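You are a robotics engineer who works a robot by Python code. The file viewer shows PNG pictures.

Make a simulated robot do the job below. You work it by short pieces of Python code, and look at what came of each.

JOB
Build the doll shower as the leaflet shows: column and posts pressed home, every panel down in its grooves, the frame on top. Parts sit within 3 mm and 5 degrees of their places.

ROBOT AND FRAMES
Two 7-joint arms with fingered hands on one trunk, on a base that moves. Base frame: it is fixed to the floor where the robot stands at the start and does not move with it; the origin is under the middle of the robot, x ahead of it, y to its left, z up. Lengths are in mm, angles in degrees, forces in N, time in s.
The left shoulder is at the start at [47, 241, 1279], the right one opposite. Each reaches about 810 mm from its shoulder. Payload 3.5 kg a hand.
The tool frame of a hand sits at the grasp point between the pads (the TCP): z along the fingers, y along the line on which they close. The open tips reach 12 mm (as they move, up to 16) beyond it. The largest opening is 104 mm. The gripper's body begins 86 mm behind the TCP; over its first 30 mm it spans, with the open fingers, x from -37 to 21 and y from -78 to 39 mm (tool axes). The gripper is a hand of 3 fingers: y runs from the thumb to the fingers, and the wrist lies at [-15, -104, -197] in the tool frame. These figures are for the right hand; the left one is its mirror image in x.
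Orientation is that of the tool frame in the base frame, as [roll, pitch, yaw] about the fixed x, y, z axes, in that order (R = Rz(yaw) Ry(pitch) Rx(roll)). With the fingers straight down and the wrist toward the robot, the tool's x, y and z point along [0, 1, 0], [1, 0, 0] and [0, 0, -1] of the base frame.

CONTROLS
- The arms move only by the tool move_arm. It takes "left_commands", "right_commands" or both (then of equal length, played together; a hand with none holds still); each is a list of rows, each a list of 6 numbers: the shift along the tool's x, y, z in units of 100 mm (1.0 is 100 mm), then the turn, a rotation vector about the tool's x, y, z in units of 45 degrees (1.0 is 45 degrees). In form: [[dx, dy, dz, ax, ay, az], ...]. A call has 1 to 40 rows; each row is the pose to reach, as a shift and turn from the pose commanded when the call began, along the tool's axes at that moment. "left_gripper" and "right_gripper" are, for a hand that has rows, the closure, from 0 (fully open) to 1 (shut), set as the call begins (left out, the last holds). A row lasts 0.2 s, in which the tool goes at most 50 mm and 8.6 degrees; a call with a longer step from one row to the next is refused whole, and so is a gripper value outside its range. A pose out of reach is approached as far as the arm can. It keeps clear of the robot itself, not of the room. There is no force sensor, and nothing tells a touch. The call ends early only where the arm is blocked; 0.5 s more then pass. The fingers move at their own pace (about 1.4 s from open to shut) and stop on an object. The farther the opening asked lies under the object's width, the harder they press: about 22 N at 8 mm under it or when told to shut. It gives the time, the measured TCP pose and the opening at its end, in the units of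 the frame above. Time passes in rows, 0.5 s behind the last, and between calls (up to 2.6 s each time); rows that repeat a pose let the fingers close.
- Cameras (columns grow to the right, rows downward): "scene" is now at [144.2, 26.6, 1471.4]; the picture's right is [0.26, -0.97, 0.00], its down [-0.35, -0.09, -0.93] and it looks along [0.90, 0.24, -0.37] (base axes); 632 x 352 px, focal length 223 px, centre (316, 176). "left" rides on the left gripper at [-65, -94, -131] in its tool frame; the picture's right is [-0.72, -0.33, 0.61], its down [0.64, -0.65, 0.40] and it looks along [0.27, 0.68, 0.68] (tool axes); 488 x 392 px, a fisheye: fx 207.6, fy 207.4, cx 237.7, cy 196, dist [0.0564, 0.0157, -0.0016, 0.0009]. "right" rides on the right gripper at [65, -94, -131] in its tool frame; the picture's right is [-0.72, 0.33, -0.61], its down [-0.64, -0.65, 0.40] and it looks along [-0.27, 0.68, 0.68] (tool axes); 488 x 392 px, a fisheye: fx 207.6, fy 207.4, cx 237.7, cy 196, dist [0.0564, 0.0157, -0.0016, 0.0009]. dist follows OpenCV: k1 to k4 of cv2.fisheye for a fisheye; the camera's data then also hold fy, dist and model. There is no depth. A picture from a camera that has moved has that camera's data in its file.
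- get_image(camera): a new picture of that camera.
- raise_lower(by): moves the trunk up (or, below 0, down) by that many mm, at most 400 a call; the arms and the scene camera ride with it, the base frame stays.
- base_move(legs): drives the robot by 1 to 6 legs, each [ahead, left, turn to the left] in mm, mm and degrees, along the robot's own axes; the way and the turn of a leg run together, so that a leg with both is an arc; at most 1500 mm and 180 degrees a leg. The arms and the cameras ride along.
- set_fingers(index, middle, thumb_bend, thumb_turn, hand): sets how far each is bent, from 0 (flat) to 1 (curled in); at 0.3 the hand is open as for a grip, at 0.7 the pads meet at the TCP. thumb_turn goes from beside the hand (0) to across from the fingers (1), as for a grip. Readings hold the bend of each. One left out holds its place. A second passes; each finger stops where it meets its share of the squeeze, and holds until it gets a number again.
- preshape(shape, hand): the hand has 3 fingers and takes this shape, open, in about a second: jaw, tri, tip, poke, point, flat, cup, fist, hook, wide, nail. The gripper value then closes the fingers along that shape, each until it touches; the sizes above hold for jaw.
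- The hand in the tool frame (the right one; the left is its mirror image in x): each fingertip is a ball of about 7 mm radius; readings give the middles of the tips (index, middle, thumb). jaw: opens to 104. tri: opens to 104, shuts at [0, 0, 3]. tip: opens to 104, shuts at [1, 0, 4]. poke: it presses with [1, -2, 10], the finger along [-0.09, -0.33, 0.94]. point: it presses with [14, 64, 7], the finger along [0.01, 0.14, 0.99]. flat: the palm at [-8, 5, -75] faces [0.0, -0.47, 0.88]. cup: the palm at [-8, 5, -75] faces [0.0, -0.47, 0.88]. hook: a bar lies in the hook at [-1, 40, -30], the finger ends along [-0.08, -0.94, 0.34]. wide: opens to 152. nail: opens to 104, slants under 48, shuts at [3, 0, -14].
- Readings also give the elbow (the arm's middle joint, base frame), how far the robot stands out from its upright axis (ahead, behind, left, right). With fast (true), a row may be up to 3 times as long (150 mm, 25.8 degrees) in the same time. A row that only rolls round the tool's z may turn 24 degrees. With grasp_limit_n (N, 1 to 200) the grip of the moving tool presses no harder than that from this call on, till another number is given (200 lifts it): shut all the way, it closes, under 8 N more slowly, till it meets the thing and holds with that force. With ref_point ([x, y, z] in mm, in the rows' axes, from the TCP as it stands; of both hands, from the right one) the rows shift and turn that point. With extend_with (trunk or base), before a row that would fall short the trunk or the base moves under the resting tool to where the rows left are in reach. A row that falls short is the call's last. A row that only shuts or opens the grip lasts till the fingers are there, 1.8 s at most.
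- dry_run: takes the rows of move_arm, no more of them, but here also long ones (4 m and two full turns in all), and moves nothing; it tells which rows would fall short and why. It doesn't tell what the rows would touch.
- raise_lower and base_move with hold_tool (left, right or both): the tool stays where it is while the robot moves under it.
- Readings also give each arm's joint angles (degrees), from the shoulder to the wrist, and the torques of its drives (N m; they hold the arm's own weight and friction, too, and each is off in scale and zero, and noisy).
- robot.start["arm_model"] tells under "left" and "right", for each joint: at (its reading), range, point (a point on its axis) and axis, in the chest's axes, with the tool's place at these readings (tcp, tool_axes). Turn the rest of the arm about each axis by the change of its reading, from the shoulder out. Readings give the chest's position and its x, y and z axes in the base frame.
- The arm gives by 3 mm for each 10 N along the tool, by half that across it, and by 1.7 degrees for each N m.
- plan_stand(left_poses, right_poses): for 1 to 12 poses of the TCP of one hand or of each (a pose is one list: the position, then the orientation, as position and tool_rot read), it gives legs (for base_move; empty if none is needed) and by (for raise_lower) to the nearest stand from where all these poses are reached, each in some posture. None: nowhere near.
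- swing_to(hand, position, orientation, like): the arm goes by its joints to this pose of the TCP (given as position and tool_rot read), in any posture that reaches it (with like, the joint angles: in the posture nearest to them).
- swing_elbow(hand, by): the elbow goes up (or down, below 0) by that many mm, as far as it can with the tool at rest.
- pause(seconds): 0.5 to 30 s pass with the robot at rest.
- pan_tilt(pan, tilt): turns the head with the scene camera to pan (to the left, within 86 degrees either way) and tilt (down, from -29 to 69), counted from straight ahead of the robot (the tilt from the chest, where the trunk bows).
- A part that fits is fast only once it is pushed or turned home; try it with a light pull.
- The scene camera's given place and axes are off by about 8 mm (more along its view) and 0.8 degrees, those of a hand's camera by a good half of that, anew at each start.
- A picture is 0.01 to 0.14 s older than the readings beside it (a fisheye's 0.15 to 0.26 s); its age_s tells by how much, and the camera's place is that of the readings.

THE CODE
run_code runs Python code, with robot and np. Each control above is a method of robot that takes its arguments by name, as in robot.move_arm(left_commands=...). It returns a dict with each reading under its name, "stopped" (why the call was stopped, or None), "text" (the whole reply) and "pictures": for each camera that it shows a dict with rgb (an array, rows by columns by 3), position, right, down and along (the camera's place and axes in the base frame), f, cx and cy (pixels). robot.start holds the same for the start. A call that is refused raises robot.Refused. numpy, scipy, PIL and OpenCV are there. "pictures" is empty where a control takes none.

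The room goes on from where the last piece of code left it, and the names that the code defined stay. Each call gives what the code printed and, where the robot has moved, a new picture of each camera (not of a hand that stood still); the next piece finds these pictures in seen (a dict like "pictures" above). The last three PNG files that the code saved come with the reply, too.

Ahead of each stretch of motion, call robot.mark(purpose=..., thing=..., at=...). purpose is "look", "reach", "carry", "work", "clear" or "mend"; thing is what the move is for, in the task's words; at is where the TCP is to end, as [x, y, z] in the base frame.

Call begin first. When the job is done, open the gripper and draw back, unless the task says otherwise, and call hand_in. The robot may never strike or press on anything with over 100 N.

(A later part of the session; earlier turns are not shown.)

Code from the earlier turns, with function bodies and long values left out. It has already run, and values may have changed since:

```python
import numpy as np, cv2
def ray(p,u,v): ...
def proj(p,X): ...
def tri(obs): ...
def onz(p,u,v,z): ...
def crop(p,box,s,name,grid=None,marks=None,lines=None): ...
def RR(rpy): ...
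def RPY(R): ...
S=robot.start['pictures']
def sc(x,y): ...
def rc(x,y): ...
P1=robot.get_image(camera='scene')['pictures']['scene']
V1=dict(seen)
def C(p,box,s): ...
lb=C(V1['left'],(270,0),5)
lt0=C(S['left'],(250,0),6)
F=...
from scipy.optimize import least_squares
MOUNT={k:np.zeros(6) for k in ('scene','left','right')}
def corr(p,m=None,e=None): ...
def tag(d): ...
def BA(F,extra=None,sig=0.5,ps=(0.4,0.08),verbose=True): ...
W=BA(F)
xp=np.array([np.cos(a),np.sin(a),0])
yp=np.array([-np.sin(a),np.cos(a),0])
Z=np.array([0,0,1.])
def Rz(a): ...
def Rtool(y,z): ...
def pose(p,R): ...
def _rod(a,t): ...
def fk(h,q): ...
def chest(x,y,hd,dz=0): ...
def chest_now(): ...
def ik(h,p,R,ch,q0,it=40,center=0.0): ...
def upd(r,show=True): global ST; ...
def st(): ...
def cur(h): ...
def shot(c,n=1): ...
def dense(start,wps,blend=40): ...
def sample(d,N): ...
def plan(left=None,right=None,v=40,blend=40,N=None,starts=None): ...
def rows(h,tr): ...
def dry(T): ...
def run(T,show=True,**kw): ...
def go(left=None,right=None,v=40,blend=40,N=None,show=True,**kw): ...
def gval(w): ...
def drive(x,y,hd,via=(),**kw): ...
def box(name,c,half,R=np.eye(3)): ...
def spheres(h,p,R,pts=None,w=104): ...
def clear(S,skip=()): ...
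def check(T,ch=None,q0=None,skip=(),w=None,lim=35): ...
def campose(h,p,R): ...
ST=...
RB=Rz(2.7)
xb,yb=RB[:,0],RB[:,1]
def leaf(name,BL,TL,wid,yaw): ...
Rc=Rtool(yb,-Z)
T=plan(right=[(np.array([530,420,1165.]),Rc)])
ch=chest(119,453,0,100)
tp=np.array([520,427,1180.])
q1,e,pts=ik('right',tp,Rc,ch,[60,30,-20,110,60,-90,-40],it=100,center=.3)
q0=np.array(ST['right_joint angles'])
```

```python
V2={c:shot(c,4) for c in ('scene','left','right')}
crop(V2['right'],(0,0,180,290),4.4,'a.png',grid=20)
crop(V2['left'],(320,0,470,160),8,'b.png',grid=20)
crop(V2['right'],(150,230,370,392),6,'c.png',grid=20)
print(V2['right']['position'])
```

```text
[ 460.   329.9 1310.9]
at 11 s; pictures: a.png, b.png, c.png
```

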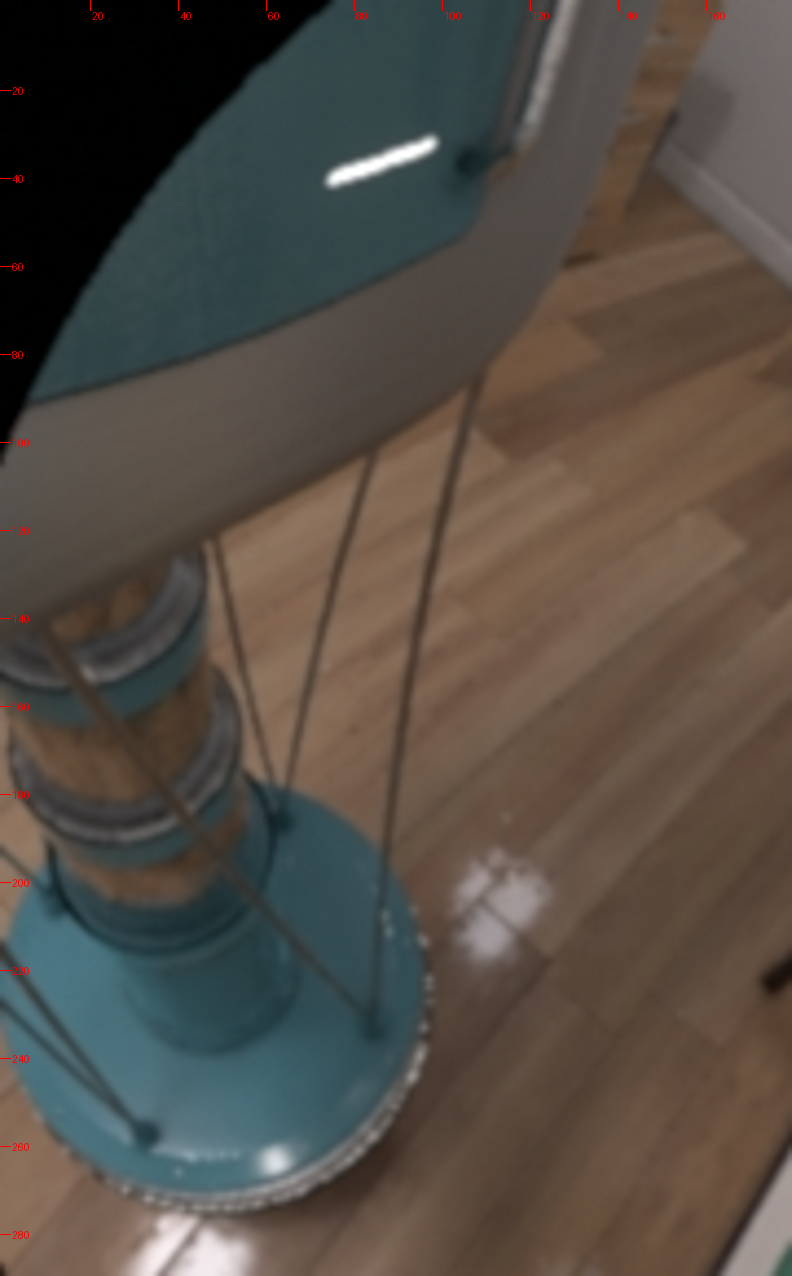

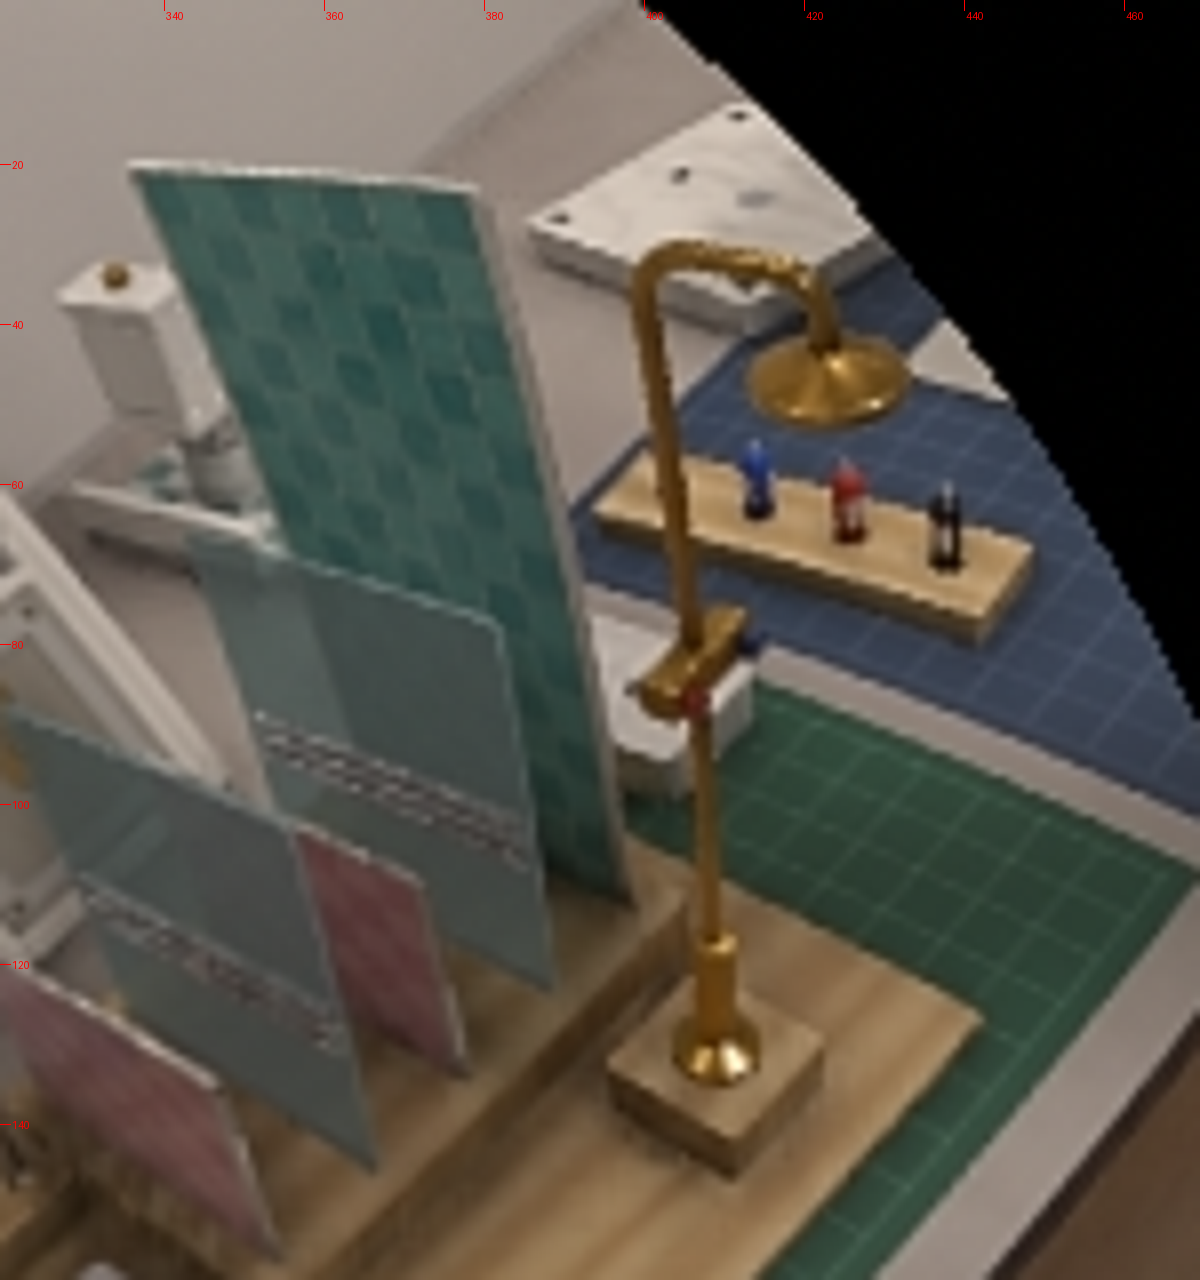

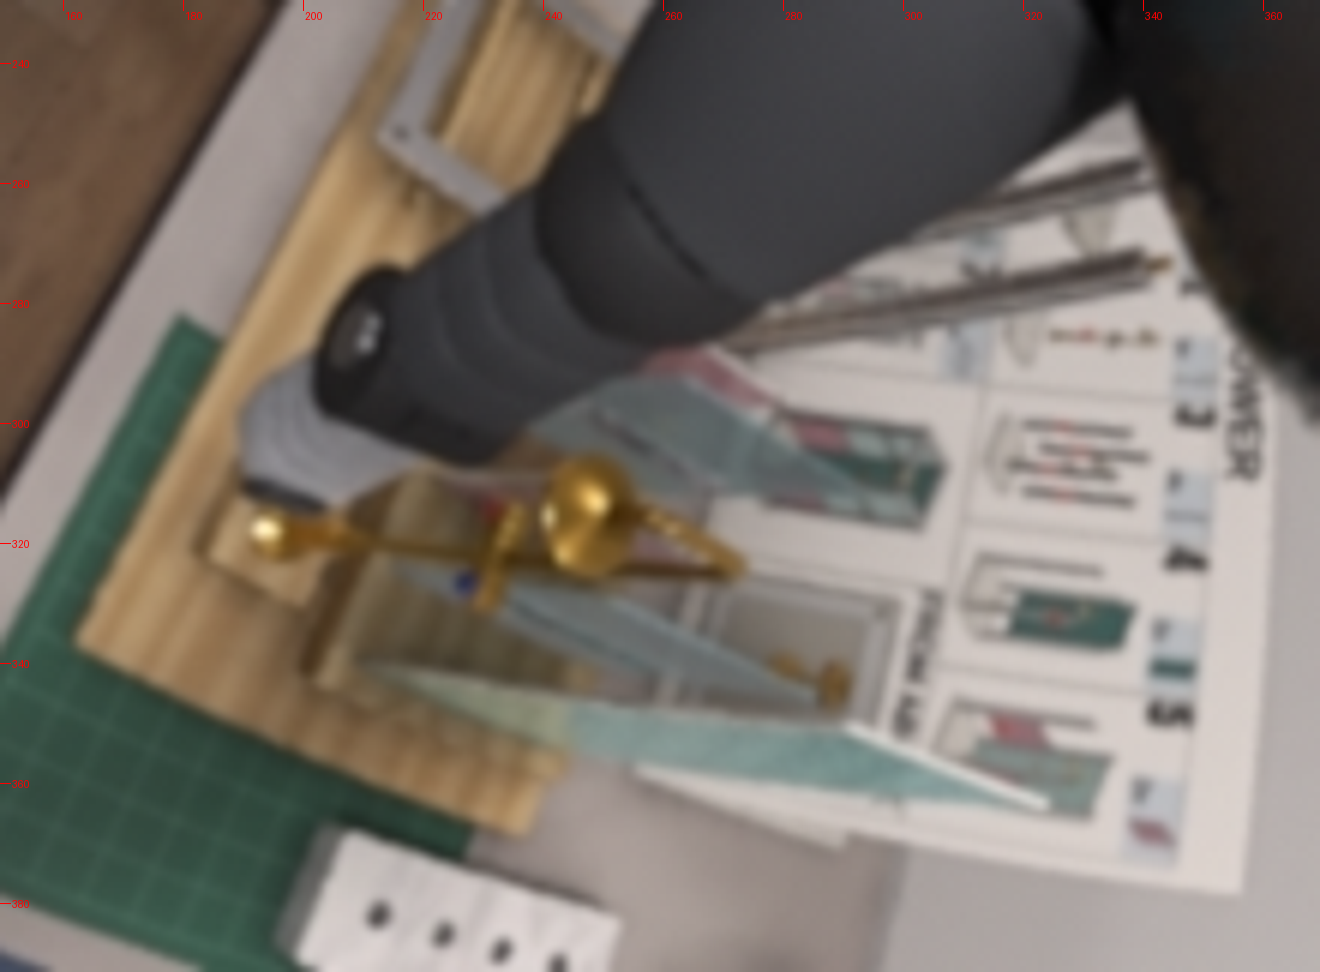

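```python
def Tq(*o): return tri([(corr(t[0]),t[1],t[2]) for t in o])
ra=C(V2['right'],(0,0),4.4); b0=np.array([118.8,454.5,0])
print('anchor L',Tq(ra(373,1025),(V1['right'],43,316),(V2['left'],455,301)))
print('anchor R',Tq(ra(145,1133),(V1['right'],84,368.5)))
for z in (150,200,250,300):
    print(z,[ (onz(corr(V2['right']),*ra(*q)[1:],z)-b0)[:2] for q in [(373,1025),(145,1133),(282,818),(55,905)]])
# trunk radius from silhouettes: distance of ray to the axis
for q in [(205,590),(240,730),(275,830),(297,975),(10,760),(45,860),(125,985),(480,375),(420,600),(50,640),(200,840),(440,420),(300,500),(150,570),(580,220)]:
    o,d=ray(corr(V2['right']),*ra(*q)[1:]); t=-((o-b0)[:2]@d[:2])/(d[:2]@d[:2]); X=o+t*d-b0
    print(q,'closest',X,round(np.hypot(*X[:2])),' at x=+120:',(o+d*((b0[0]+120-o[0])/d[0])-b0), 'at z780',onz(corr(V2['right']),*ra(*q)[1:],780)-b0)
```

```text
anchor L (array([282.3, 525. , 282.6]), [5.1, 2.9, 3.9])
anchor R (array([173.6, 285.1, 213.7]), [4.8, 4.8])
150 [array([135.1,  93.2]), array([  32.8, -172. ]), array([-131.7,  194.2]), array([-230.9,  -75.7])]
200 [array([144. ,  83.9]), array([  46.1, -169.9]), array([-111.3,  180.5]), array([-206.3,  -77.7])]
250 [array([152.9,  74.6]), array([  59.5, -167.8]), array([-90.9, 166.9]), array([-181.6,  -79.8])]
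300 [array([161.8,  65.3]), array([  72.8, -165.7]), array([-70.5, 153.2]), array([-156.9,  -81.8])]
(205, 590) closest [ 27.2  49.6 861.6] 57  at x=+120: [120.   -1.2 994.1] at z780 [-30.  81. 780.]
(240, 730) closest [ 33.8  57.7 719.2] 67  at x=+120: [120.    7.2 884.6] at z780 [ 65.5  39.2 780. ]
(275, 830) closest [ 44.1  68.6 570.3] 82  at x=+120: [120.   19.8 759. ] at z780 [128.5  14.4 780. ]
(297, 975) closest [ 41.2  65.8 194.8] 78  at x=+120: [120.   16.4 486.9] at z780 [199.1 -33.2 780. ]
(10, 760) closest [-10.5 -70.9 772.4] 72  at x=+120: [120.  -90.2 971.6] at z780 [ -5.5 -71.7 780. ]
(45, 860) closest [ -9.5 -82.9 657.8] 83  at x=+120: [120.  -97.7 898.3] at z780 [ 56.3 -90.4 780. ]
(125, 985) closest [ -9.1 -86.  393.3] 86  at x=+120: [120.  -99.6 730.4] at z780 [ 139.  -101.6  780. ]
(480, 375) closest [ 129.6  115.6 1054.2] 174  at x=+120: [ 120.   126.3 1042.6] at z780 [-97.3 370.  780. ]
(420, 600) closest [125.5 114.6 904.9] 170  at x=+120: [120.  120.6 894.6] at z780 [ 58.9 187.5 780. ]
(50, 640) closest [ -7.3 -26.5 846.9] 27  at x=+120: [ 120.   -61.6 1016. ] at z780 [-57.6 -12.6 780. ]
(200, 840) closest [  9.   20.8 565.5] 23  at x=+120: [120.  -27.1 813.8] at z780 [104.9 -20.5 780. ]
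(440, 420) closest [ 117.4  112.3 1021.3] 162  at x=+120: [ 120.   109.5 1024.7] at z780 [-69.9 308.  780. ]
(300, 500) closest [ 62.8  84.6 939.4] 105  at x=+120: [ 120.    42.1 1015.5] at z780 [-57.1 173.5 780. ]
(150, 570) closest [ 12.4  27.3 880.1] 30  at x=+120: [ 120.   -21.7 1020.7] at z780 [-64.2  62.2 780. ]
(580, 220) closest [ 148.3  119.  1138.1] 190  at x=+120: [ 120.   154.2 1112.9] at z780 [-253.  619.  780.]
at 11 s; pictures: none, as the robot has not moved
```

```python
l2=C(V2['left'],(320,0),8); r2=C(V2['right'],(150,230),6)
F.pop('blueBL')
for k,o in dict(head=[l2(828,380),r2(587,517)],col=[l2(717,1048),r2(272,532)],red=[l2(694,701),r2(492,510)],blue=[l2(751,643),r2(464,583)],ttb=[l2(131,166),r2(1048,803)],ttf=[l2(481,191),r2(848,726)],tbf=[l2(632,908)],
   trayBL=[l2(560,218)],knob=[l2(116,273)],bFR=[l2(983,1018),r2(77,640)],g2bf=[l2(553,990)],g1bf=[l2(377,1172)],p1tf=[l2(217,1087)],p1bf=[l2(280,1257)],p2tf=[l2(420,880)],p2bf=[l2(468,1077)],greenL=[r2(183,313)],fFR=[r2(402,133)],pin4=[r2(1160,265)],leafTR=[r2(1241,892)]).items(): F[k]+=o
F['trayC']=[l2(682,175),lt0(308,335)]; F['drain']=[l2(754,198),lt0(341,356)]
F['corner']=[l2(658,260),r2(737,569),sc(497,397)]
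F['g2tf']=[l2(500,622),lb(510,178)]; F['g2tb']=[l2(183,533),lb(298,160)]
W=BA(F)
for z in (802,): print('BR',onz(corr(V2['left']),*l2(738,116)[1:],z))
pl=corr(V2['left'])
for q in [(655,275),(690,253),(740,260),(790,270),(818,295),(825,335)]:
    o,d=ray(pl,*l2(*q)[1:]); n=yb; X=o+d*((W['col']-o)@n)/(d@n); print(q,X)
```

```text
scene [-0.12, 2.75, 2.29, -0.3, 0.44, -0.1] [1.84, 2.33, 1.73, 0.17, 0.13, 0.11]
left [1.09, 0.37, -1.3, 0.06, 0.01, -0.36] [1.51, 1.4, 1.64, 0.15, 0.13, 0.11]
right [2.86, 0.41, 1.4, -0.33, 0.25, -0.48] [1.4, 1.19, 1.57, 0.12, 0.13, 0.1]
pin1 [ 853.3  742.1 1101.9] [2.9 1.5 2.4] [0.0, 0.2, 0.2]
pin2 [ 855.1  697.3 1101.9] [2.2 1.4 2.3] [0.3, 0.3, 0.2, 0.1]
pin3 [ 858.8  652.3 1102.1] [2.1 1.3 2.3] [0.1, 0.2, 0.4, 0.2]
pin4 [ 861.2  607.7 1101.3] [1.9 1.3 2.3] [0.1, 0.9, 0.2, 0.2, 1.2]
fBL [792.7 748.4 812.1] [3.  1.8 4. ] [0.4, 0.6, 0.2]
fBR [798.7 620.8 812.3] [2.6 1.4 3.5] [0.2, 0.4, 0.3]
fFR [671.1 615.2 811.9] [1.5 1.2 3. ] [0.4, 0.4, 0.2, 0.1]
fFL [666.4 743.  811.2] [1.9 1.5 3.5] [0.3, 0.2, 0.3]
bFL [644.3 771.1 786.8] [1.7 1.6 3.3] [0.1, 0.4, 0.1, 0.4]
bFR [663.9 344.5 788.1] [1.2 1.1 2.4] [0.1, 0.7, 0.2, 0.7, 0.5, 0.9, 0.3, 0.5]
col [707.9 426.  814. ] [1.3 1.1 2.4] [0.7, 0.8, 0.3, 0.5, 0.7, 0.5, 0.6, 1.7]
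p1tb [879.7 578.7 898. ] [3.2 1.5 3.2] [0.0, 0.8, 1.4]
p1tf [759.1 572.9 902.9] [1.5 1.2 2.4] [0.4, 0.5, 1.3, 0.3, 0.3, 0.5]
p1bf [762.6 572.6 813.5] [1.7 1.2 2.7] [0.3, 0.5, 0.2, 0.3, 0.3]
g1tb [882.7 530.  957.1] [2.8 1.5 2.8] [0.1, 0.1]
g1bf [763.3 527.8 811.9] [1.6 1.2 2.6] [0.2, 0.2, 0.4, 0.5, 0.6, 0.5]
p2tf [764.1 483.4 901.9] [1.5 1.3 2.5] [0.2, 0.8, 0.6, 0.9]
p2bf [767.9 482.9 812.6] [1.8 1.4 2.7] [0.5, 1.5, 0.5, 0.7, 1.0]
g2bf [767.5 438.3 812.4] [1.5 1.3 2.6] [0.2, 0.4, 0.1, 0.6, 0.7, 0.1]
ttb [ 885.   408.3 1067.9] [1.9 1.3 2.4] [0.2, 0.3, 1.1, 0.4, 0.1, 0.6]
ttf [ 769.6  401.8 1067.1] [1.4 1.1 2.2] [1.2, 0.4, 0.7, 0.4, 0.5, 0.8]
tbf [770.1 393.9 815.1] [1.5 1.3 2.6] [0.4, 0.8, 0.6, 0.4, 0.7, 1.0]
greenL [633.1 487.6 781.3] [1.2 1.1 2.5] [0.5, 0.3, 0.1, 0.1, 0.6, 0.2, 0.5]
greenR [644.4 240.6 783.3] [1.9 1.2 3. ] [0.2, 0.3, 0.3, 0.1]
knob [1100.6  276.8  925.5] [2.7 1.7 2.8] [0.3, 0.3, 0.1, 0.4, 0.3, 0.2, 0.4]
head [ 667.4  423.5 1051.4] [1.1 1.  2.2] [0.0, 0.7, 0.2, 0.3]
red [700.6 438.4 962.6] [1.1 1.  2.2] [0.2, 0.6, 0.4, 0.4, 0.5, 0.2, 0.4]
blue [701.  412.9 962.8] [1.2 1.  2.3] [0.3, 0.3, 0.2, 0.7, 0.2, 0.2]
leafTL [1095.2  832.8 1047.8] [4.7 2.5 3. ] [0.0, 0.1, 0.3, 0.1]
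leafTR [1117.2  414.2 1046.9] [5.5 1.8 3.1] [0.2, 0.3, 0.3, 0.4, 0.1]
leafBL [939.  822.3 795.2] [9.9 3.5 8.6] [0.1, 0.2]
trayFL [968.8  28.9 802.3] [4.1 3.2 3.7] [0.1, 0.1]
trayBL [1097.8    0.4  798.8] [4.7 3.7 3.9] [0.4, 0.3, 0.2]
bathBL [697.1  28.  784.3] [2.3 1.4 3.2] [0.6, 0.3, 0.5, 0.3]
bathTL [ 838.    40.4 1048.5] [3.2 1.4 2.6] [0.4, 0.1, 0.4]
blueFL [647.5 216.7 782.1] [2.  1.2 3.1] [0.3, 0.2, 0.4, 0.4]
blueFR [ 669.9 -259.6  782.1] [2.6 2.7 3.4] [0.2, 0.1, 0.1]
launTL [1099.1 -286.6 1047.3] [5.9 3.8 3.8] [0.1, 0.0]
bathFoot [882.3  43.2 788. ] [8.9 4.9 7.7] [0.0, 0.0]
trayC [1059.6  -56.   800.9] [5.4 4.2 4.3] [0.0, 0.0]
drain [1011.4  -45.9  801.1] [5.  4.  4.2] [0.1, 0.1]
corner [ 704.2  424.9 1071.3] [1.2 1.1 2.2] [0.1, 0.3, 0.5]
g2tf [762.2 438.6 963.3] [5.1 5.  4.8] [0.2, 0.1]
g2tb [887.2 439.  956.4] [8.7 6.  5.8] [0.5, 0.4]
BR [1064.1 -116.1  802. ]
(655, 275) [ 705.5  425.9 1067.1]
(690, 253) [ 696.1  425.5 1073.7]
(740, 260) [ 684.7  424.9 1074.1]
(790, 270) [ 673.7  424.4 1073.9]
(818, 295) [ 668.2  424.1 1069.6]
(825, 335) [ 667.5  424.1 1060.9]
at 11 s; pictures: none, as the robot has not moved
```

```python
robot.mark(purpose="reach",thing="column",at=[687,425,1072])
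drive(286,455,0)
Vh={c:shot(c,3) for c in ('left','right')}
go(right=[(np.array([687,425,1112.]),Rc)],right_gripper=gval(40),v=22)
print(ST['right_fingertips'])
V3={c:shot(c,4) for c in ('scene','left','right')}
mk=[W['corner'],W['head'],W['col'],W['red'],W['blue'],W['ttf']]+[cur('right')[0]+cur('right')[1]@t for t in np.array(ST['right_fingertips'])]
crop(corr(V3['right']),(150,160,330,340),6,'a.png',grid=20,marks=mk)
crop(corr(V3['left']),(330,20,488,240),6,'b.png',grid=20,marks=mk)
```

```text
t 13.2 base [283.3, 450.4, -0.1] chest [297.0, 451.8, 1382.2] trunk [-475.0, 279.0]
  left [726.1, 789.4, 1140.4] [-179.9, -0.1, 90.2] w 103.5 q [21.4, 52.7, -9.6, 122.8, 44.4, -87.8, 31.0] el [404.0, 930.8, 1212.6]
  right [686.2, 428.5, 1179.4] [-179.9, -0.1, -176.8] w 103.7 q [55.4, 18.0, -42.0, 103.3, 76.7, -94.2, -26.8] el [567.2, 138.7, 1226.8]
t 14.7 base [283.8, 450.4, -0.1] chest [296.6, 451.8, 1382.2] trunk [-475.0, 279.0]
  left [725.9, 789.4, 1140.8] [-179.9, -0.1, 90.2] w 103.5 q [21.5, 52.7, -9.6, 122.8, 44.4, -87.8, 31.0] el [404.0, 930.8, 1212.6]
  right [686.3, 427.4, 1111.9] [-179.8, 0.1, -177.4] w 42.4 q [47.9, 20.1, -44.8, 101.8, 71.9, -87.6, -33.0] el [541.1, 128.3, 1198.0]
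[[5.5, 27.2, 3.9], [-10.8, 28.4, 3.2], [0.4, -27.3, 3.4]]
at 15 s; pictures: scene, right, left, a.png, b.png
```

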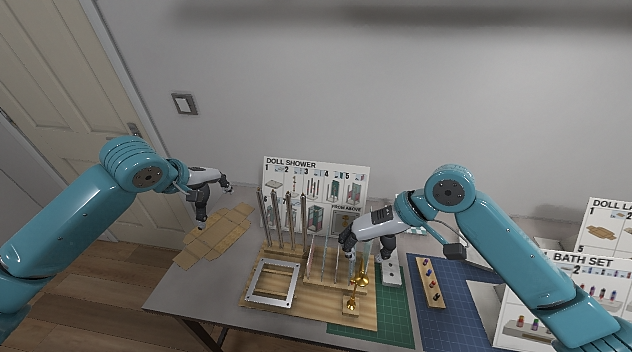

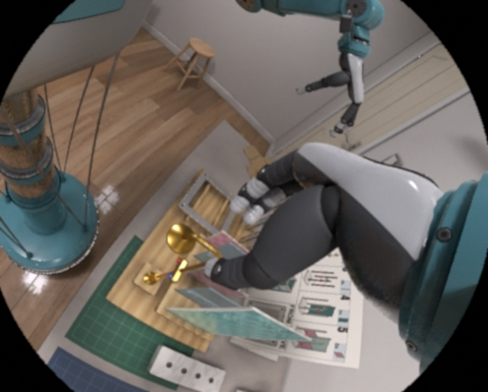

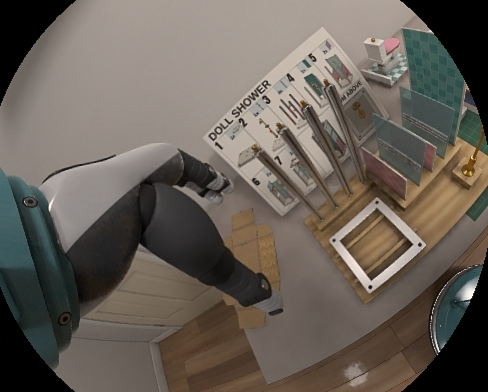

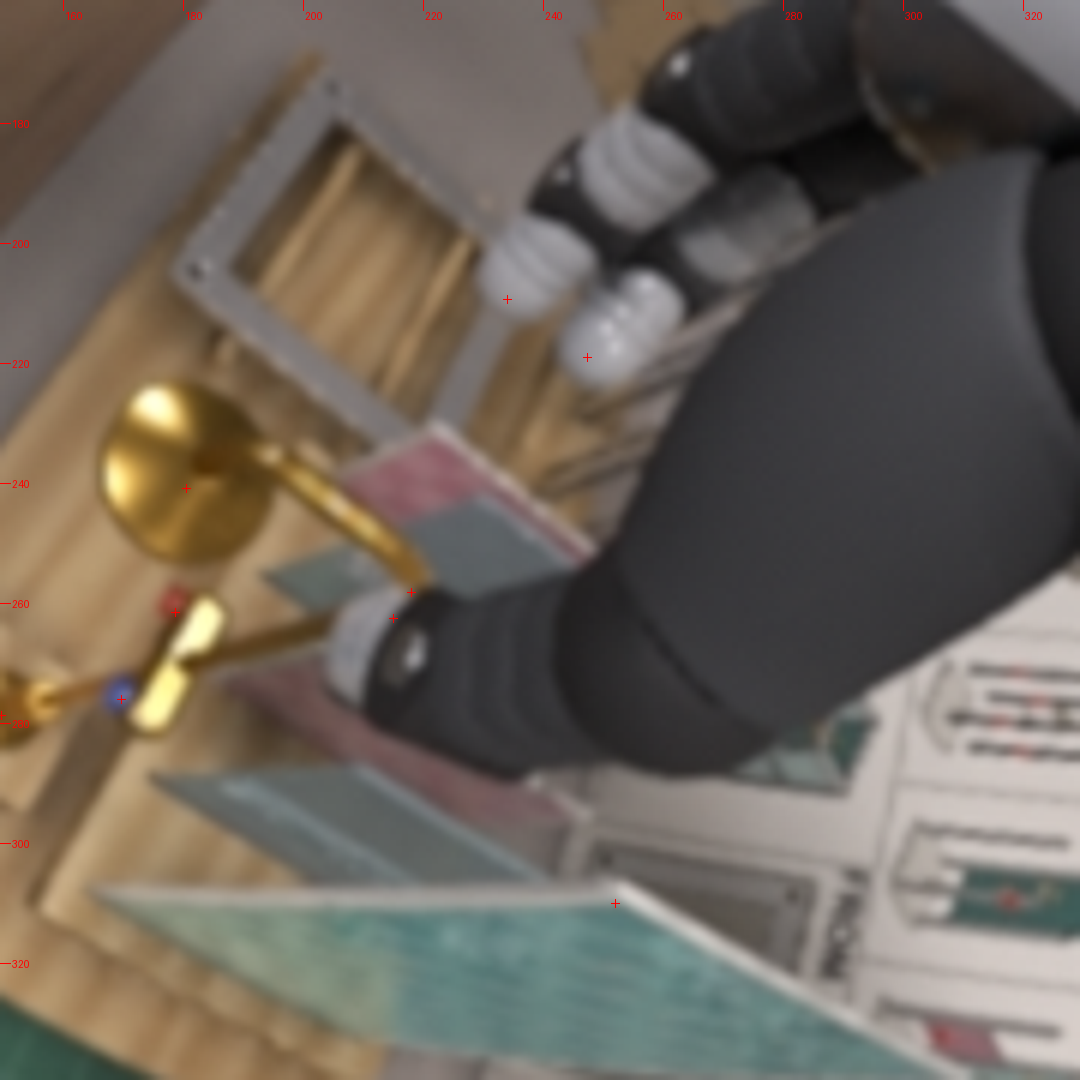

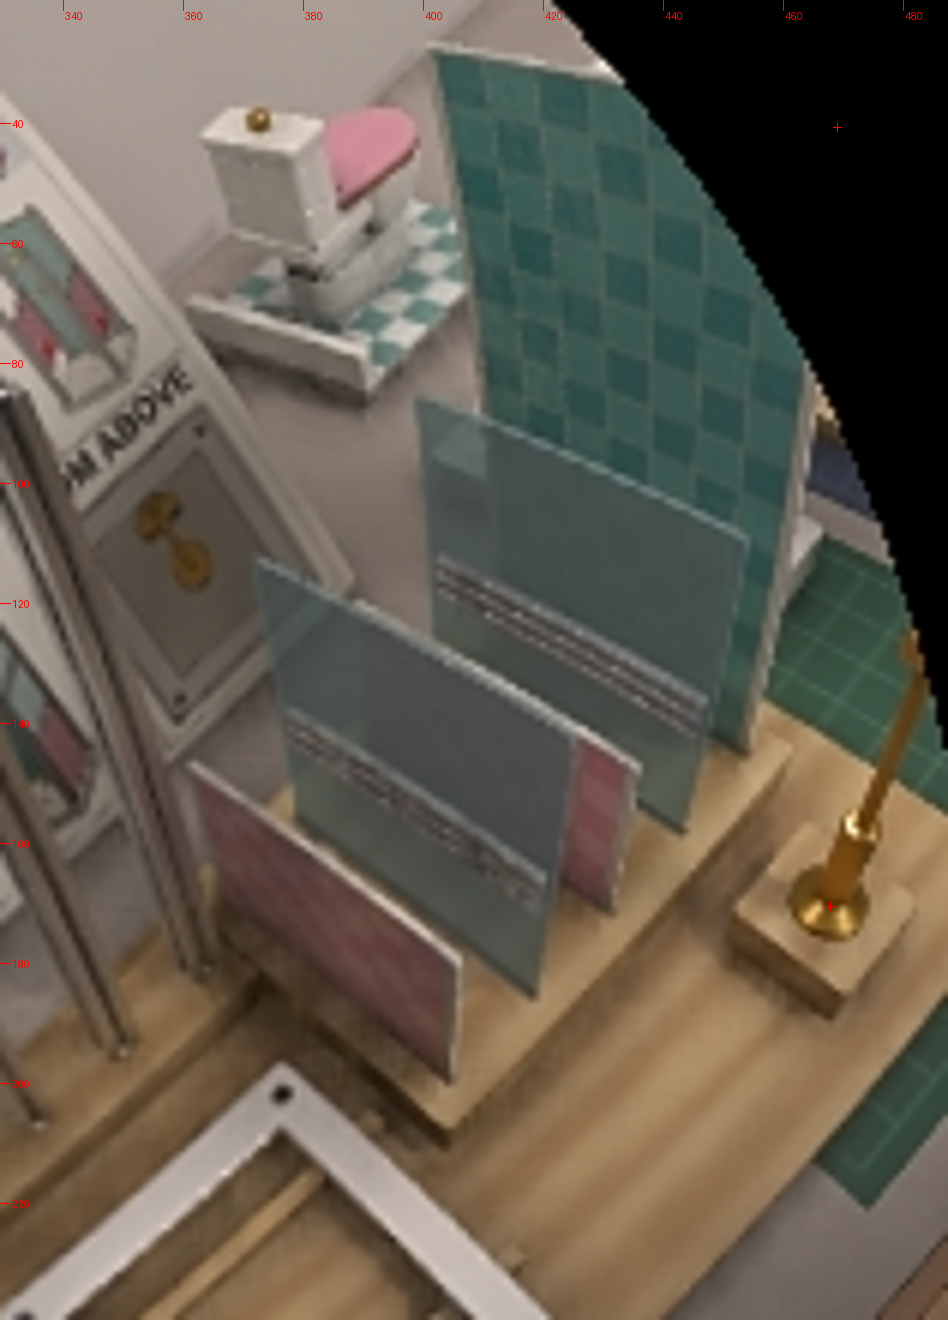

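```python
mk=[W[k] for k in ('corner','head','col','red','blue','ttf','ttb','fFR','fFL','greenL','greenR','bFR','g2bf','tbf')]
crop(corr(Vh['right']),(110,190,330,392),6,'a.png',grid=20,marks=mk)
crop(corr(V3['scene']),(235,150,415,352),6,'b.png',grid=20,marks=mk)
crop(V3['left'],(235,60,395,240),7,'c.png',grid=20)
```

```text
at 15 s; pictures: a.png, b.png, c.png
```

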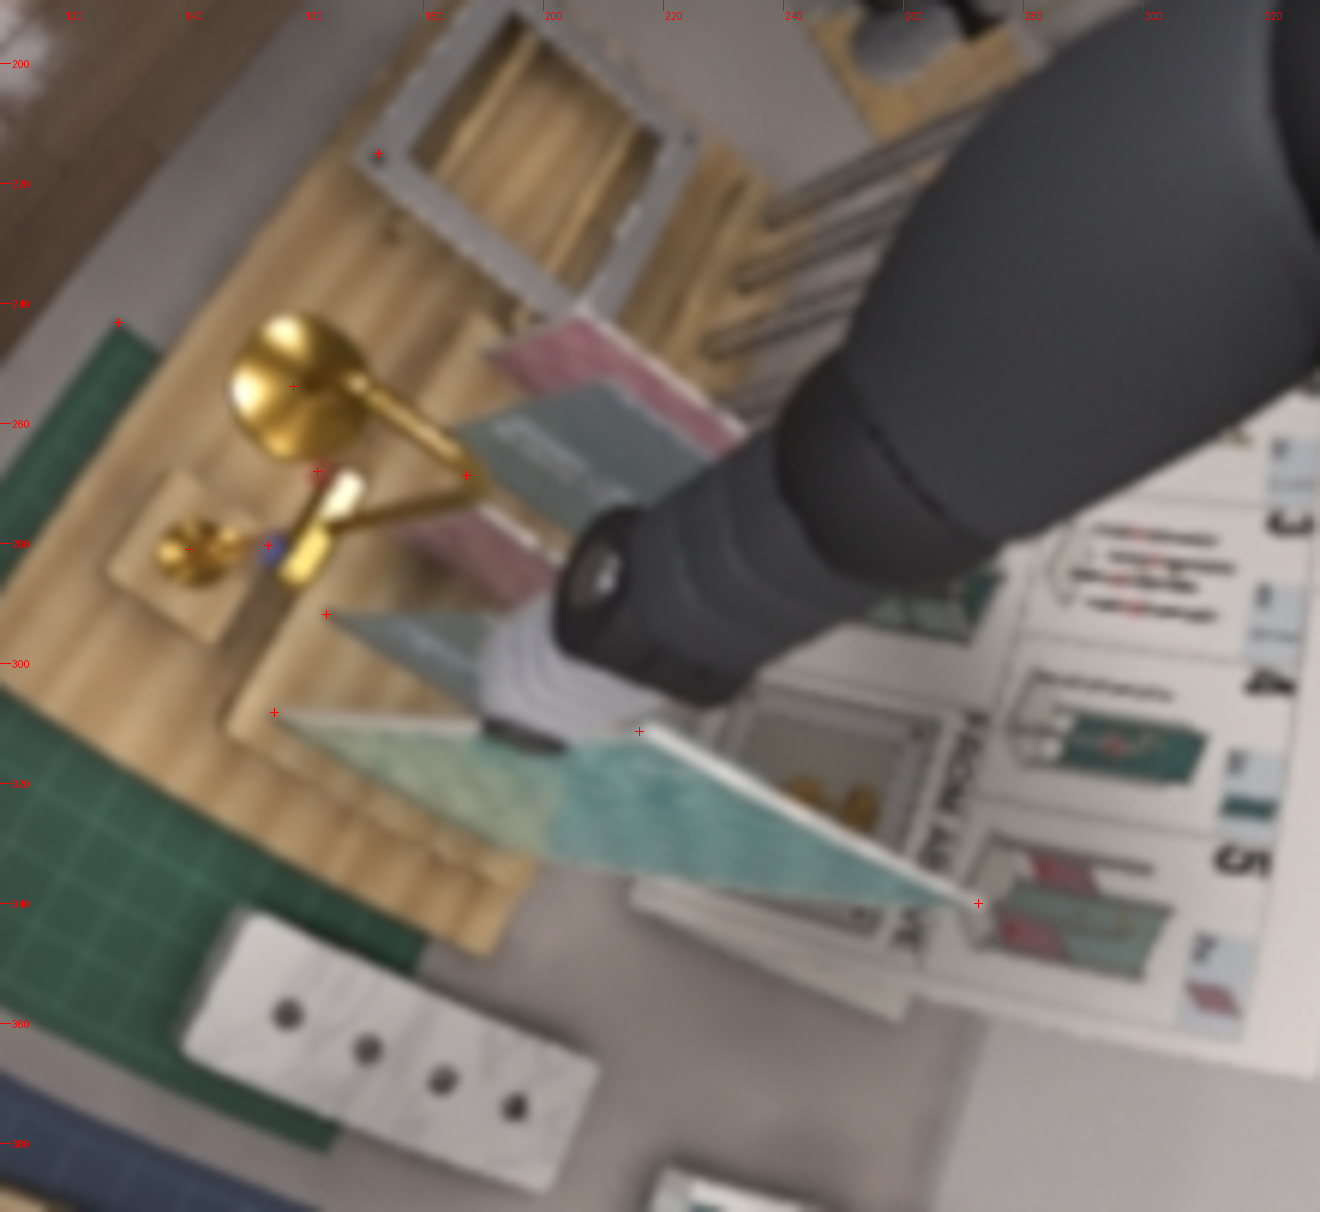

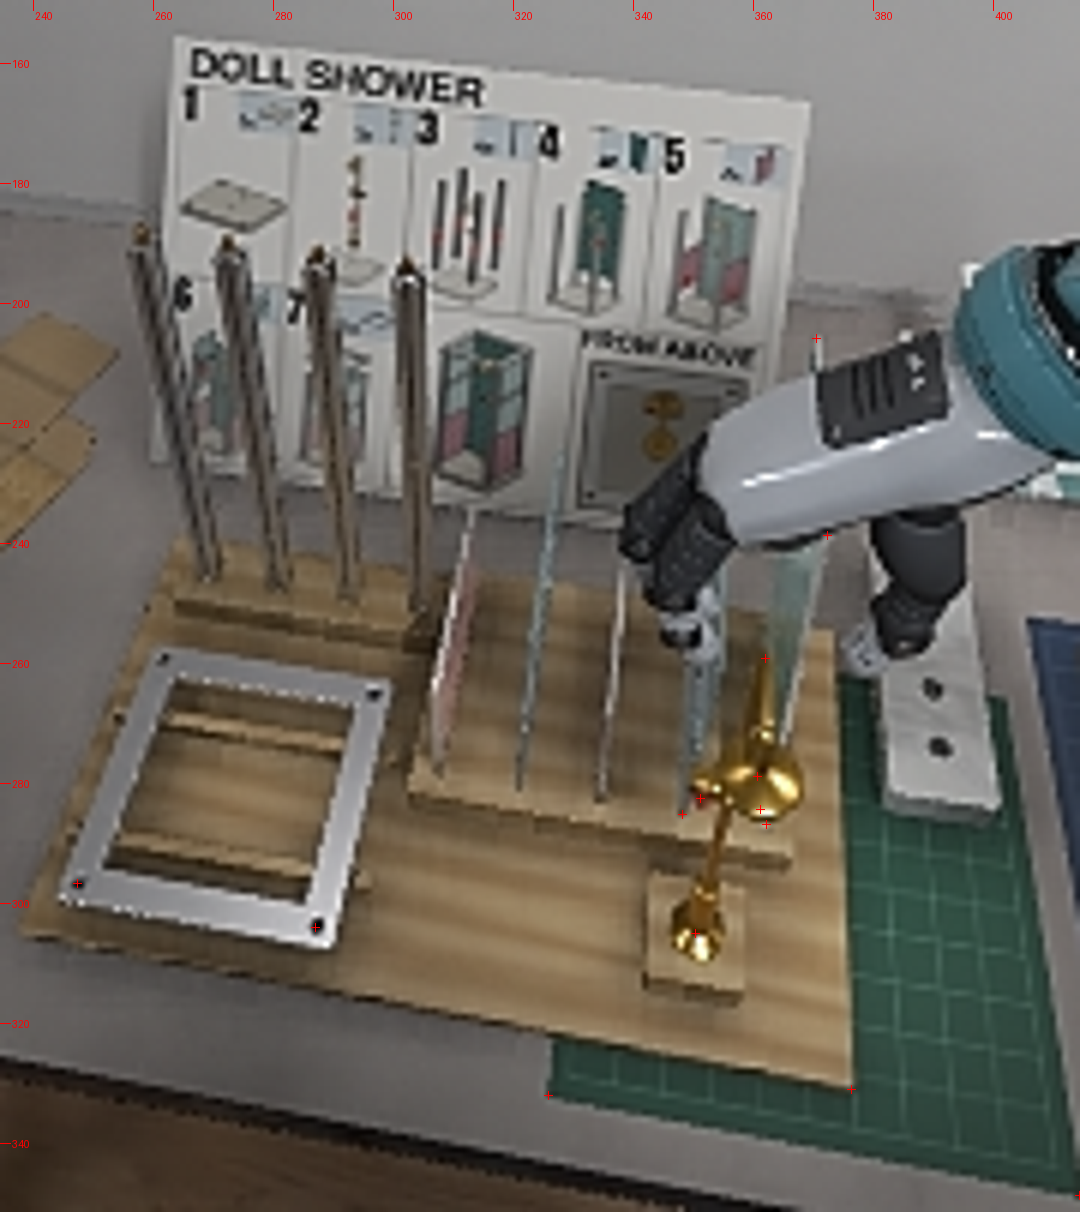

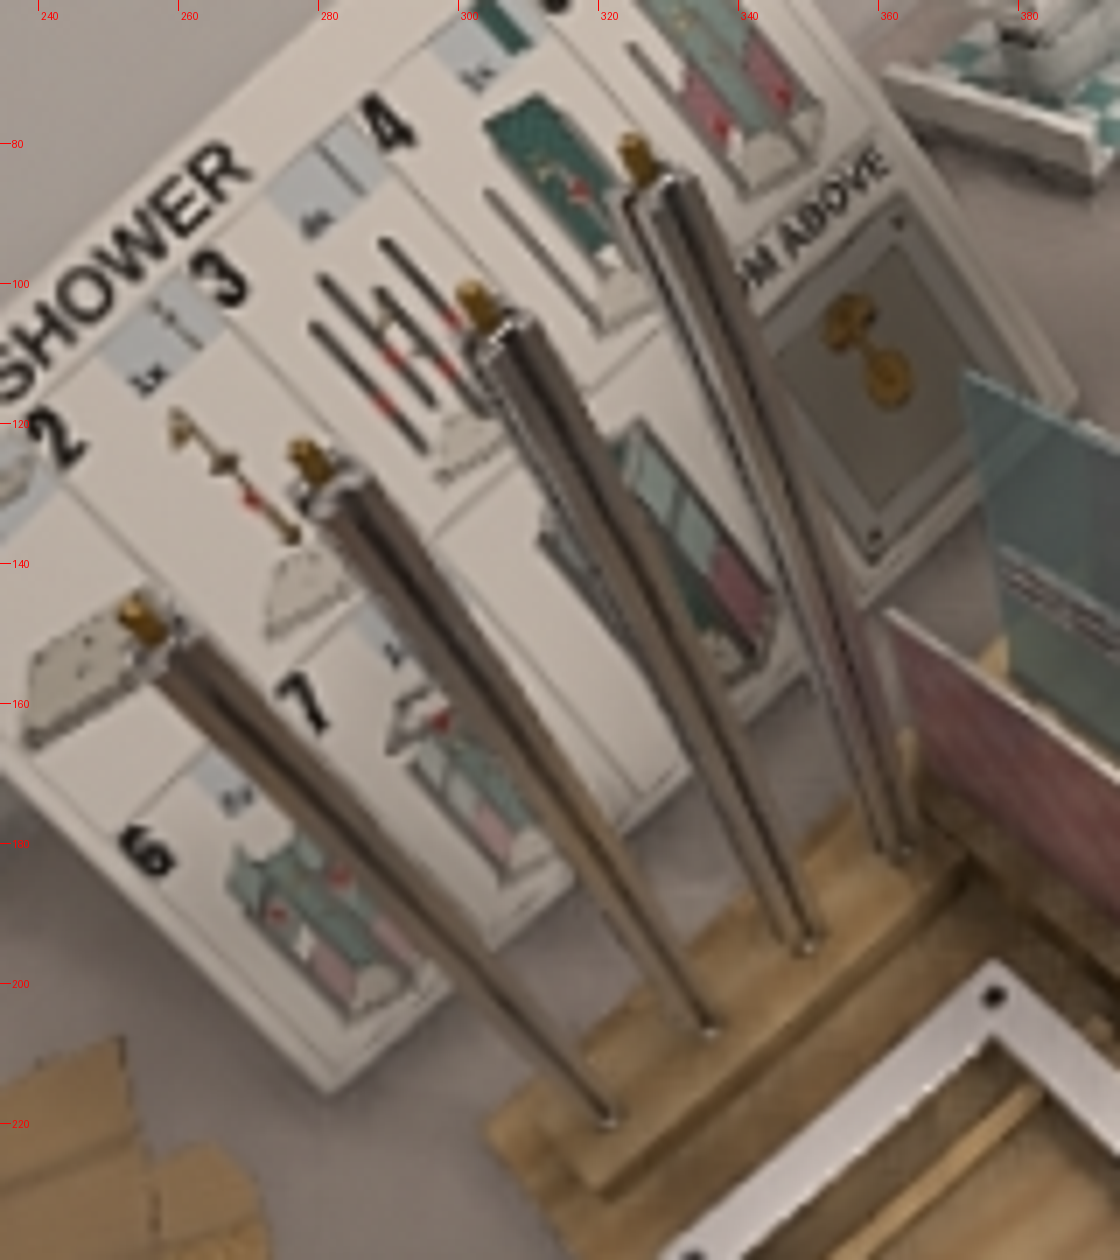

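```python
lib4=r'''
from scipy.sparse import lil_matrix
STAND={}
def corr(p,m=None,e=None,so=None):
    m=MOUNT[p['cam']] if m is None else m
    raw=p.get('raw',p)
    R=np.stack([raw['right'],raw['down'],raw['along']],1); U,_,Vt=np.linalg.svd(R); R=U@Vt
    if e is not None: m=m+e
    R2=R@_rv(np.radians(m[3:])); c=raw['position']+R@m[:3]
    if so is not None:
        Q=_rv(np.radians([0,0,so[3]])); pv=np.array(p['pivot']); c=pv+Q@(c-pv)+so[:3]; R2=Q@R2
    q=dict(p); q['raw']=raw; q['position']=c; q['right'],q['down'],q['along']=R2.T
    return q
def _rv(v):
    t=np.linalg.norm(v)
    return np.eye(3) if t<1e-12 else _rod(np.array(v)/t,t)
PERR={}
def BA(F,fix=None,extra=None,sig=0.45,ps=(0.5,0.1),verbose=True,show=None):
    pics={}
    for o in F.values():
        for t in o: pics[id(t[0])]=t[0]
    ids=list(pics); names=list(F); cams=['scene','left','right']; sts=sorted({p['stand'] for p in pics.values()})
    X0=np.array([tri([(corr(t[0]),t[1],t[2]) for t in F[n]])[0] if len(F[n])>1 else fix[n][0] for n in names])
    n1=18; n2=n1+6*len(ids); n3=n2+4*len(sts)
    x0=np.concatenate([np.concatenate([MOUNT[c] for c in cams]),np.zeros(n3-n1),X0.ravel()])
    by={i:[] for i in ids}
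    for j,n in enumerate(names):
        for t in F[n]: by[id(t[0])].append((j,t[1],t[2],t[3] if len(t)>3 else sig))
    by={i:np.array(v) for i,v in by.items()}
    pri=np.array([4,4,6,.5,.5,.5]+[2.5,2.5,3.5,.35,.35,.35]*2); sp=np.array([[1.2,1.2,.3,.1] if s!=fix_stand else [.01]*4 for s in sts])
    def un(x): return x[:18].reshape(3,6),x[n1:n2].reshape(-1,6),x[n2:n3].reshape(-1,4),x[n3:].reshape(-1,3)
    def res(x):
        M,E,So,X=un(x); r=[x[:18]/pri,(E/np.array([ps[0]]*3+[ps[1]]*3)).ravel(),(So/sp).ravel()]
        for a,i in enumerate(ids):
            p=pics[i]; q=corr(p,M[cams.index(p['cam'])],E[a],So[sts.index(p['stand'])]); b=by[i]
            r.append(((proj(q,X[b[:,0].astype(int)])-b[:,1:3])/b[:,3:4]).ravel())
        for (p,X_,u,v,s_) in TIPS: r.append((proj(corr(p,M[cams.index(p['cam'])]),X_)-[u,v])/s_)
        if extra: r.append(np.array(extra(dict(zip(names,X)))))
        return np.concatenate(r)
    s=least_squares(res,x0,loss='soft_l1',f_scale=2.0,x_scale='jac',max_nfev=25)
    M,E,So,X=un(s.x); cov=np.linalg.pinv(s.jac.T@s.jac); sd=np.sqrt(np.diag(cov))
    for c,m in zip(cams,M): MOUNT[c]=m.copy()
    for k,o in zip(sts,So): STAND[k]=o.copy()
    for a,i in enumerate(ids): PERR[i]=E[a].copy()
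    if verbose:
        for a,c in enumerate(cams): print(c,np.round(M[a],2).tolist(),np.round(sd[6*a:6*a+6],2).tolist())
        print('stands',{k:np.round(v,2).tolist() for k,v in STAND.items()}); print('pic err rms',np.round(np.sqrt((E**2).mean(0)),2).tolist())
    out=dict(zip(names,X)); SD=dict(zip(names,un(sd)[3]))
    for n in names:
        rs=[round(float(np.linalg.norm(proj(corr(t[0],None,E[ids.index(id(t[0]))],STAND[t[0]['stand']]),out[n])-t[1:3])),1) for t in F[n]]
        if verbose and (show is None or any(n.startswith(s) for s in show) or max(rs)>1.5): print(n,out[n],SD[n],rs)
    return out
def setstand(ps,k,pv):
    for p in ps: p['stand']=k; p['pivot']=[pv[0],pv[1],0]
'''
open('lib4.py','w').write(lib4); exec(lib4)
TIPS=[]
setstand(S.values(),0,(0,0)); setstand(list(V1.values())+[P1]+list(V2.values()),1,(119,455)); setstand(list(Vh.values())+list(V3.values()),2,(284,451))
r3=C(V3['right'],(150,160),6); l3=C(V3['left'],(330,20),6); rh=C(Vh['right'],(110,190),6); s3=C(V3['scene'],(235,150),6); l3c=C(V3['left'],(235,60),7)
def add(d):
    for k,o in d.items(): F.setdefault(k,[]).extend(o)
add(dict(head=[r3(188,473),rh(300,388),s3(763,782)],red=[r3(174,602),rh(321,475),s3(700,800)],blue=[r3(122,695),rh(271,551)],corner=[r3(424,585)+(1.,),rh(477,483),s3(766,662)],
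 ttf=[r3(617,886),rh(645,728)],ttb=[rh(985,908)+(1.,),l3(431,48),s3(818,340)],tbf=[r3(90,888),rh(280,716),l3(748,755)],g2bf=[r3(148,776),rh(326,614),l3(686,832)],
 fFR=[r3(197,268),rh(378,159),s3(317,926),l3c(0,0)][:3],fFL=[r3(332,88),s3(78,885)],fBL=[rh(688,140),s3(164,658),l3(23,1322)+(1.,)],fBR=[s3(374,694),l3(283,1093)],
 col=[rh(194,553),l3(830,904),s3(698,935)],greenL=[rh(120,323),l3(868,1208),s3(549,1096)],bFR=[s3(852,1088)],bFL=[s3(20,935)],knob=[l3(258,119)],
 g2tb=[l3(417,397)],g2tf=[l3(748,540)],g1tb=[l3(255,556)],g1tf=[l3(577,737),l2(293,825)],g1bf=[l3(537,998),r3(262,574),s3(519,790)],p1tb=[l3(190,765),s3(474,508)],p1tf=[l3(460,957),r3(437,427),rh(583,310)],p1bf=[l3(452,1083),s3(440,775)],p2tf=[l3(638,767)],p2bf=[l3(615,915),s3(601,800)],
 pin1=[l3c(140,614),s3(142,234)],pin2=[l3c(309,458),s3(228,245)],pin3=[l3c(478,303),s3(318,254)],pin4=[l3c(636,153),s3(406,265)],leafTL=[s3(175,37)],leafTR=[s3(811,102),rh(1312,1080)]))
F['col']=[t[:3]+(0.9,) for t in F['col']]
p_,R_=V3['right']['tools']['right']
TIPS=[(V3['right'],p_+R_@V3['right']['tips']['right'][0],*r3(520,282)[1:],1.5),(V3['right'],p_+R_@V3['right']['tips']['right'][1],*r3(598,348)[1:],1.5)]
fix_stand=2
W=BA(F)
```

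```text
scene [-1.36, 1.3, 4.48, -0.55, 0.49, -0.13] [1.57, 1.7, 1.6, 0.13, 0.15, 0.12]
left [1.6, 0.74, 0.1, 0.01, 0.1, -0.34] [1.19, 1.22, 1.33, 0.15, 0.12, 0.13]
right [0.86, 1.08, 2.32, -0.37, 0.29, -0.52] [0.8, 0.8, 1.17, 0.13, 0.11, 0.12]
stands {0: [0.02, 0.44, 0.06, 0.0], 1: [0.28, 0.04, -0.16, 0.01], 2: [-0.0, -0.0, 0.0, 0.0]}
pic err rms [0.19, 0.3, 0.12, 0.07, 0.05, 0.04]
pin1 [ 853.4  741.5 1099.1] [1.9 1.5 1.8] [0.4, 0.4, 0.2, 0.4, 0.2]
pin2 [ 854.9  697.4 1099. ] [1.6 1.3 1.6] [0.3, 0.3, 0.2, 0.1, 0.0, 0.2]
pin3 [ 857.6  652.5 1099. ] [1.6 1.3 1.6] [0.2, 0.6, 0.4, 0.1, 0.7, 0.1]
pin4 [ 860.5  608.  1098.6] [1.4 1.2 1.6] [0.0, 0.9, 0.2, 0.3, 0.9, 0.1, 0.3]
fBL [792.9 748.6 809. ] [1.9 1.7 2.8] [0.4, 0.6, 0.1, 0.4, 0.8, 0.5]
fBR [799.  620.7 809.4] [1.7 1.3 2.6] [0.1, 0.6, 0.2, 0.3, 0.3]
fFR [670.6 615.1 810. ] [1.2 1.2 2.3] [0.4, 0.4, 0.2, 0.1, 0.3, 0.4, 0.4]
fFL [665.4 742.7 809.6] [1.5 1.6 2.5] [0.4, 0.2, 0.2, 0.2, 0.2]
bFL [643.8 770.8 785. ] [1.6 1.7 2.7] [0.1, 0.3, 0.0, 0.3, 0.1]
bFR [663.4 344.7 786.5] [1.1 1.  2.1] [0.1, 0.6, 0.1, 0.6, 0.6, 0.9, 0.2, 0.5, 0.3]
col [707.8 426.1 811.9] [1.3 1.2 2.4] [0.6, 0.9, 0.4, 0.5, 0.9, 0.5, 0.5, 1.7, 0.3, 0.9, 0.4]
p1tb [878.5 578.6 895.9] [1.9 1.3 2.3] [0.1, 0.8, 1.4, 0.3, 0.4]
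p1tf [760.4 572.8 899.8] [1.1 1.1 1.8] [0.8, 1.0, 1.1, 0.1, 0.8, 0.5, 0.6, 0.2, 0.3]
p1bf [760.9 572.8 811.8] [1.3 1.2 2.2] [0.4, 0.7, 0.3, 0.3, 0.1, 0.8, 0.3]
g1tb [881.8 529.7 955.1] [1.9 1.4 2.1] [0.3, 0.2, 0.4]
g1bf [762.  528.  810.4] [1.2 1.1 2.1] [0.1, 0.2, 0.4, 0.4, 0.8, 0.4, 0.3, 0.2, 0.1]
p2tf [764.5 483.6 899.4] [1.3 1.1 1.9] [0.4, 0.9, 0.9, 0.7, 0.5]
p2bf [765.  483.4 811.9] [1.4 1.2 2.2] [0.4, 1.9, 0.2, 1.2, 0.5, 1.0, 0.1]
g2bf [765.7 438.4 811.2] [1.2 1.  2.1] [0.3, 0.5, 0.1, 0.5, 0.9, 0.2, 0.5, 0.2, 0.3]
ttb [ 885.5  408.7 1065.1] [1.4 1.1 1.6] [0.3, 0.3, 1.1, 0.4, 0.1, 0.7, 0.6, 0.2, 0.0]
ttf [ 768.9  402.9 1065.5] [1.  0.9 1.5] [1.6, 0.3, 0.8, 0.7, 0.5, 0.5, 0.4, 0.4]
tbf [769.1 394.2 813. ] [1.2 1.  2.1] [0.3, 0.9, 0.6, 0.5, 0.8, 0.8, 1.0, 0.9, 0.4]
greenL [632.  487.5 780.6] [1. 1. 2.] [0.4, 0.3, 0.2, 0.1, 0.8, 0.2, 0.5, 0.2, 0.5, 0.1]
greenR [643.6 241.  782. ] [1.7 1.1 2.7] [0.2, 0.3, 0.3, 0.1]
knob [1100.5  277.1  922.8] [2.6 1.6 2.2] [0.1, 0.3, 0.3, 0.3, 0.2, 0.1, 0.4, 0.4]
head [ 666.8  424.  1049.8] [0.8 0.8 1.5] [0.2, 0.6, 0.5, 0.7, 0.3, 0.2, 0.7]
red [700.2 438.8 960.7] [0.9 0.8 1.6] [0.2, 0.5, 0.5, 0.4, 0.5, 0.3, 0.4, 0.1, 0.1, 0.2]
blue [701.2 412.9 960.4] [0.9 0.9 1.7] [0.5, 0.3, 0.1, 1.0, 0.3, 0.2, 0.4, 0.3]
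leafTL [1096.3  832.9 1044. ] [3.9 2.5 2.3] [0.0, 0.3, 0.3, 0.1, 0.4]
leafTR [1114.6  413.9 1044.5] [3.9 1.6 2.3] [0.3, 0.2, 0.3, 0.4, 0.5, 0.1, 0.6]
leafBL [938.4 821.9 791.9] [8.9 3.4 7.8] [0.1, 0.2]
trayFL [967.6  29.7 800.3] [3.9 3.1 3.3] [0.1, 0.1]
trayBL [1096.6    1.1  796.5] [4.6 3.6 3.5] [0.4, 0.3, 0.1]
bathBL [696.6  28.7 782.6] [2.2 1.5 2.9] [0.6, 0.2, 0.5, 0.3]
bathTL [ 837.6   41.2 1046.5] [3.1 1.5 2. ] [0.4, 0.1, 0.4]
blueFL [647.1 217.3 780.3] [1.9 1.2 2.9] [0.3, 0.3, 0.4, 0.4]
blueFR [ 669.6 -259.2  780.6] [2.7 2.9 3.2] [0.1, 0.2, 0.0]
launTL [1100.1 -286.  1044.4] [6.  4.  3.3] [0.0, 0.0]
bathFoot [882.   43.7 785.7] [8.1 4.5 6.9] [0.0, 0.0]
trayC [1058.6  -55.2  798.7] [5.2 4.1 3.9] [0.0, 0.0]
drain [1010.4  -45.2  799. ] [4.8 3.9 3.8] [0.1, 0.1]
corner [ 705.   425.3 1069. ] [0.9 0.9 1.5] [0.4, 0.2, 0.5, 1.4, 0.4, 0.5]
g2tf [766.4 435.1 957.3] [1.8 2.  2.4] [0.4, 0.4, 0.4]
g2tb [886.9 439.4 953.8] [2.9 2.5 2.8] [0.5, 0.5, 0.1]
g1tf [764.2 522.1 953.5] [2.  2.1 3.3] [0.1, 0.1]
at 15 s; pictures: none, as the robot has not moved
```

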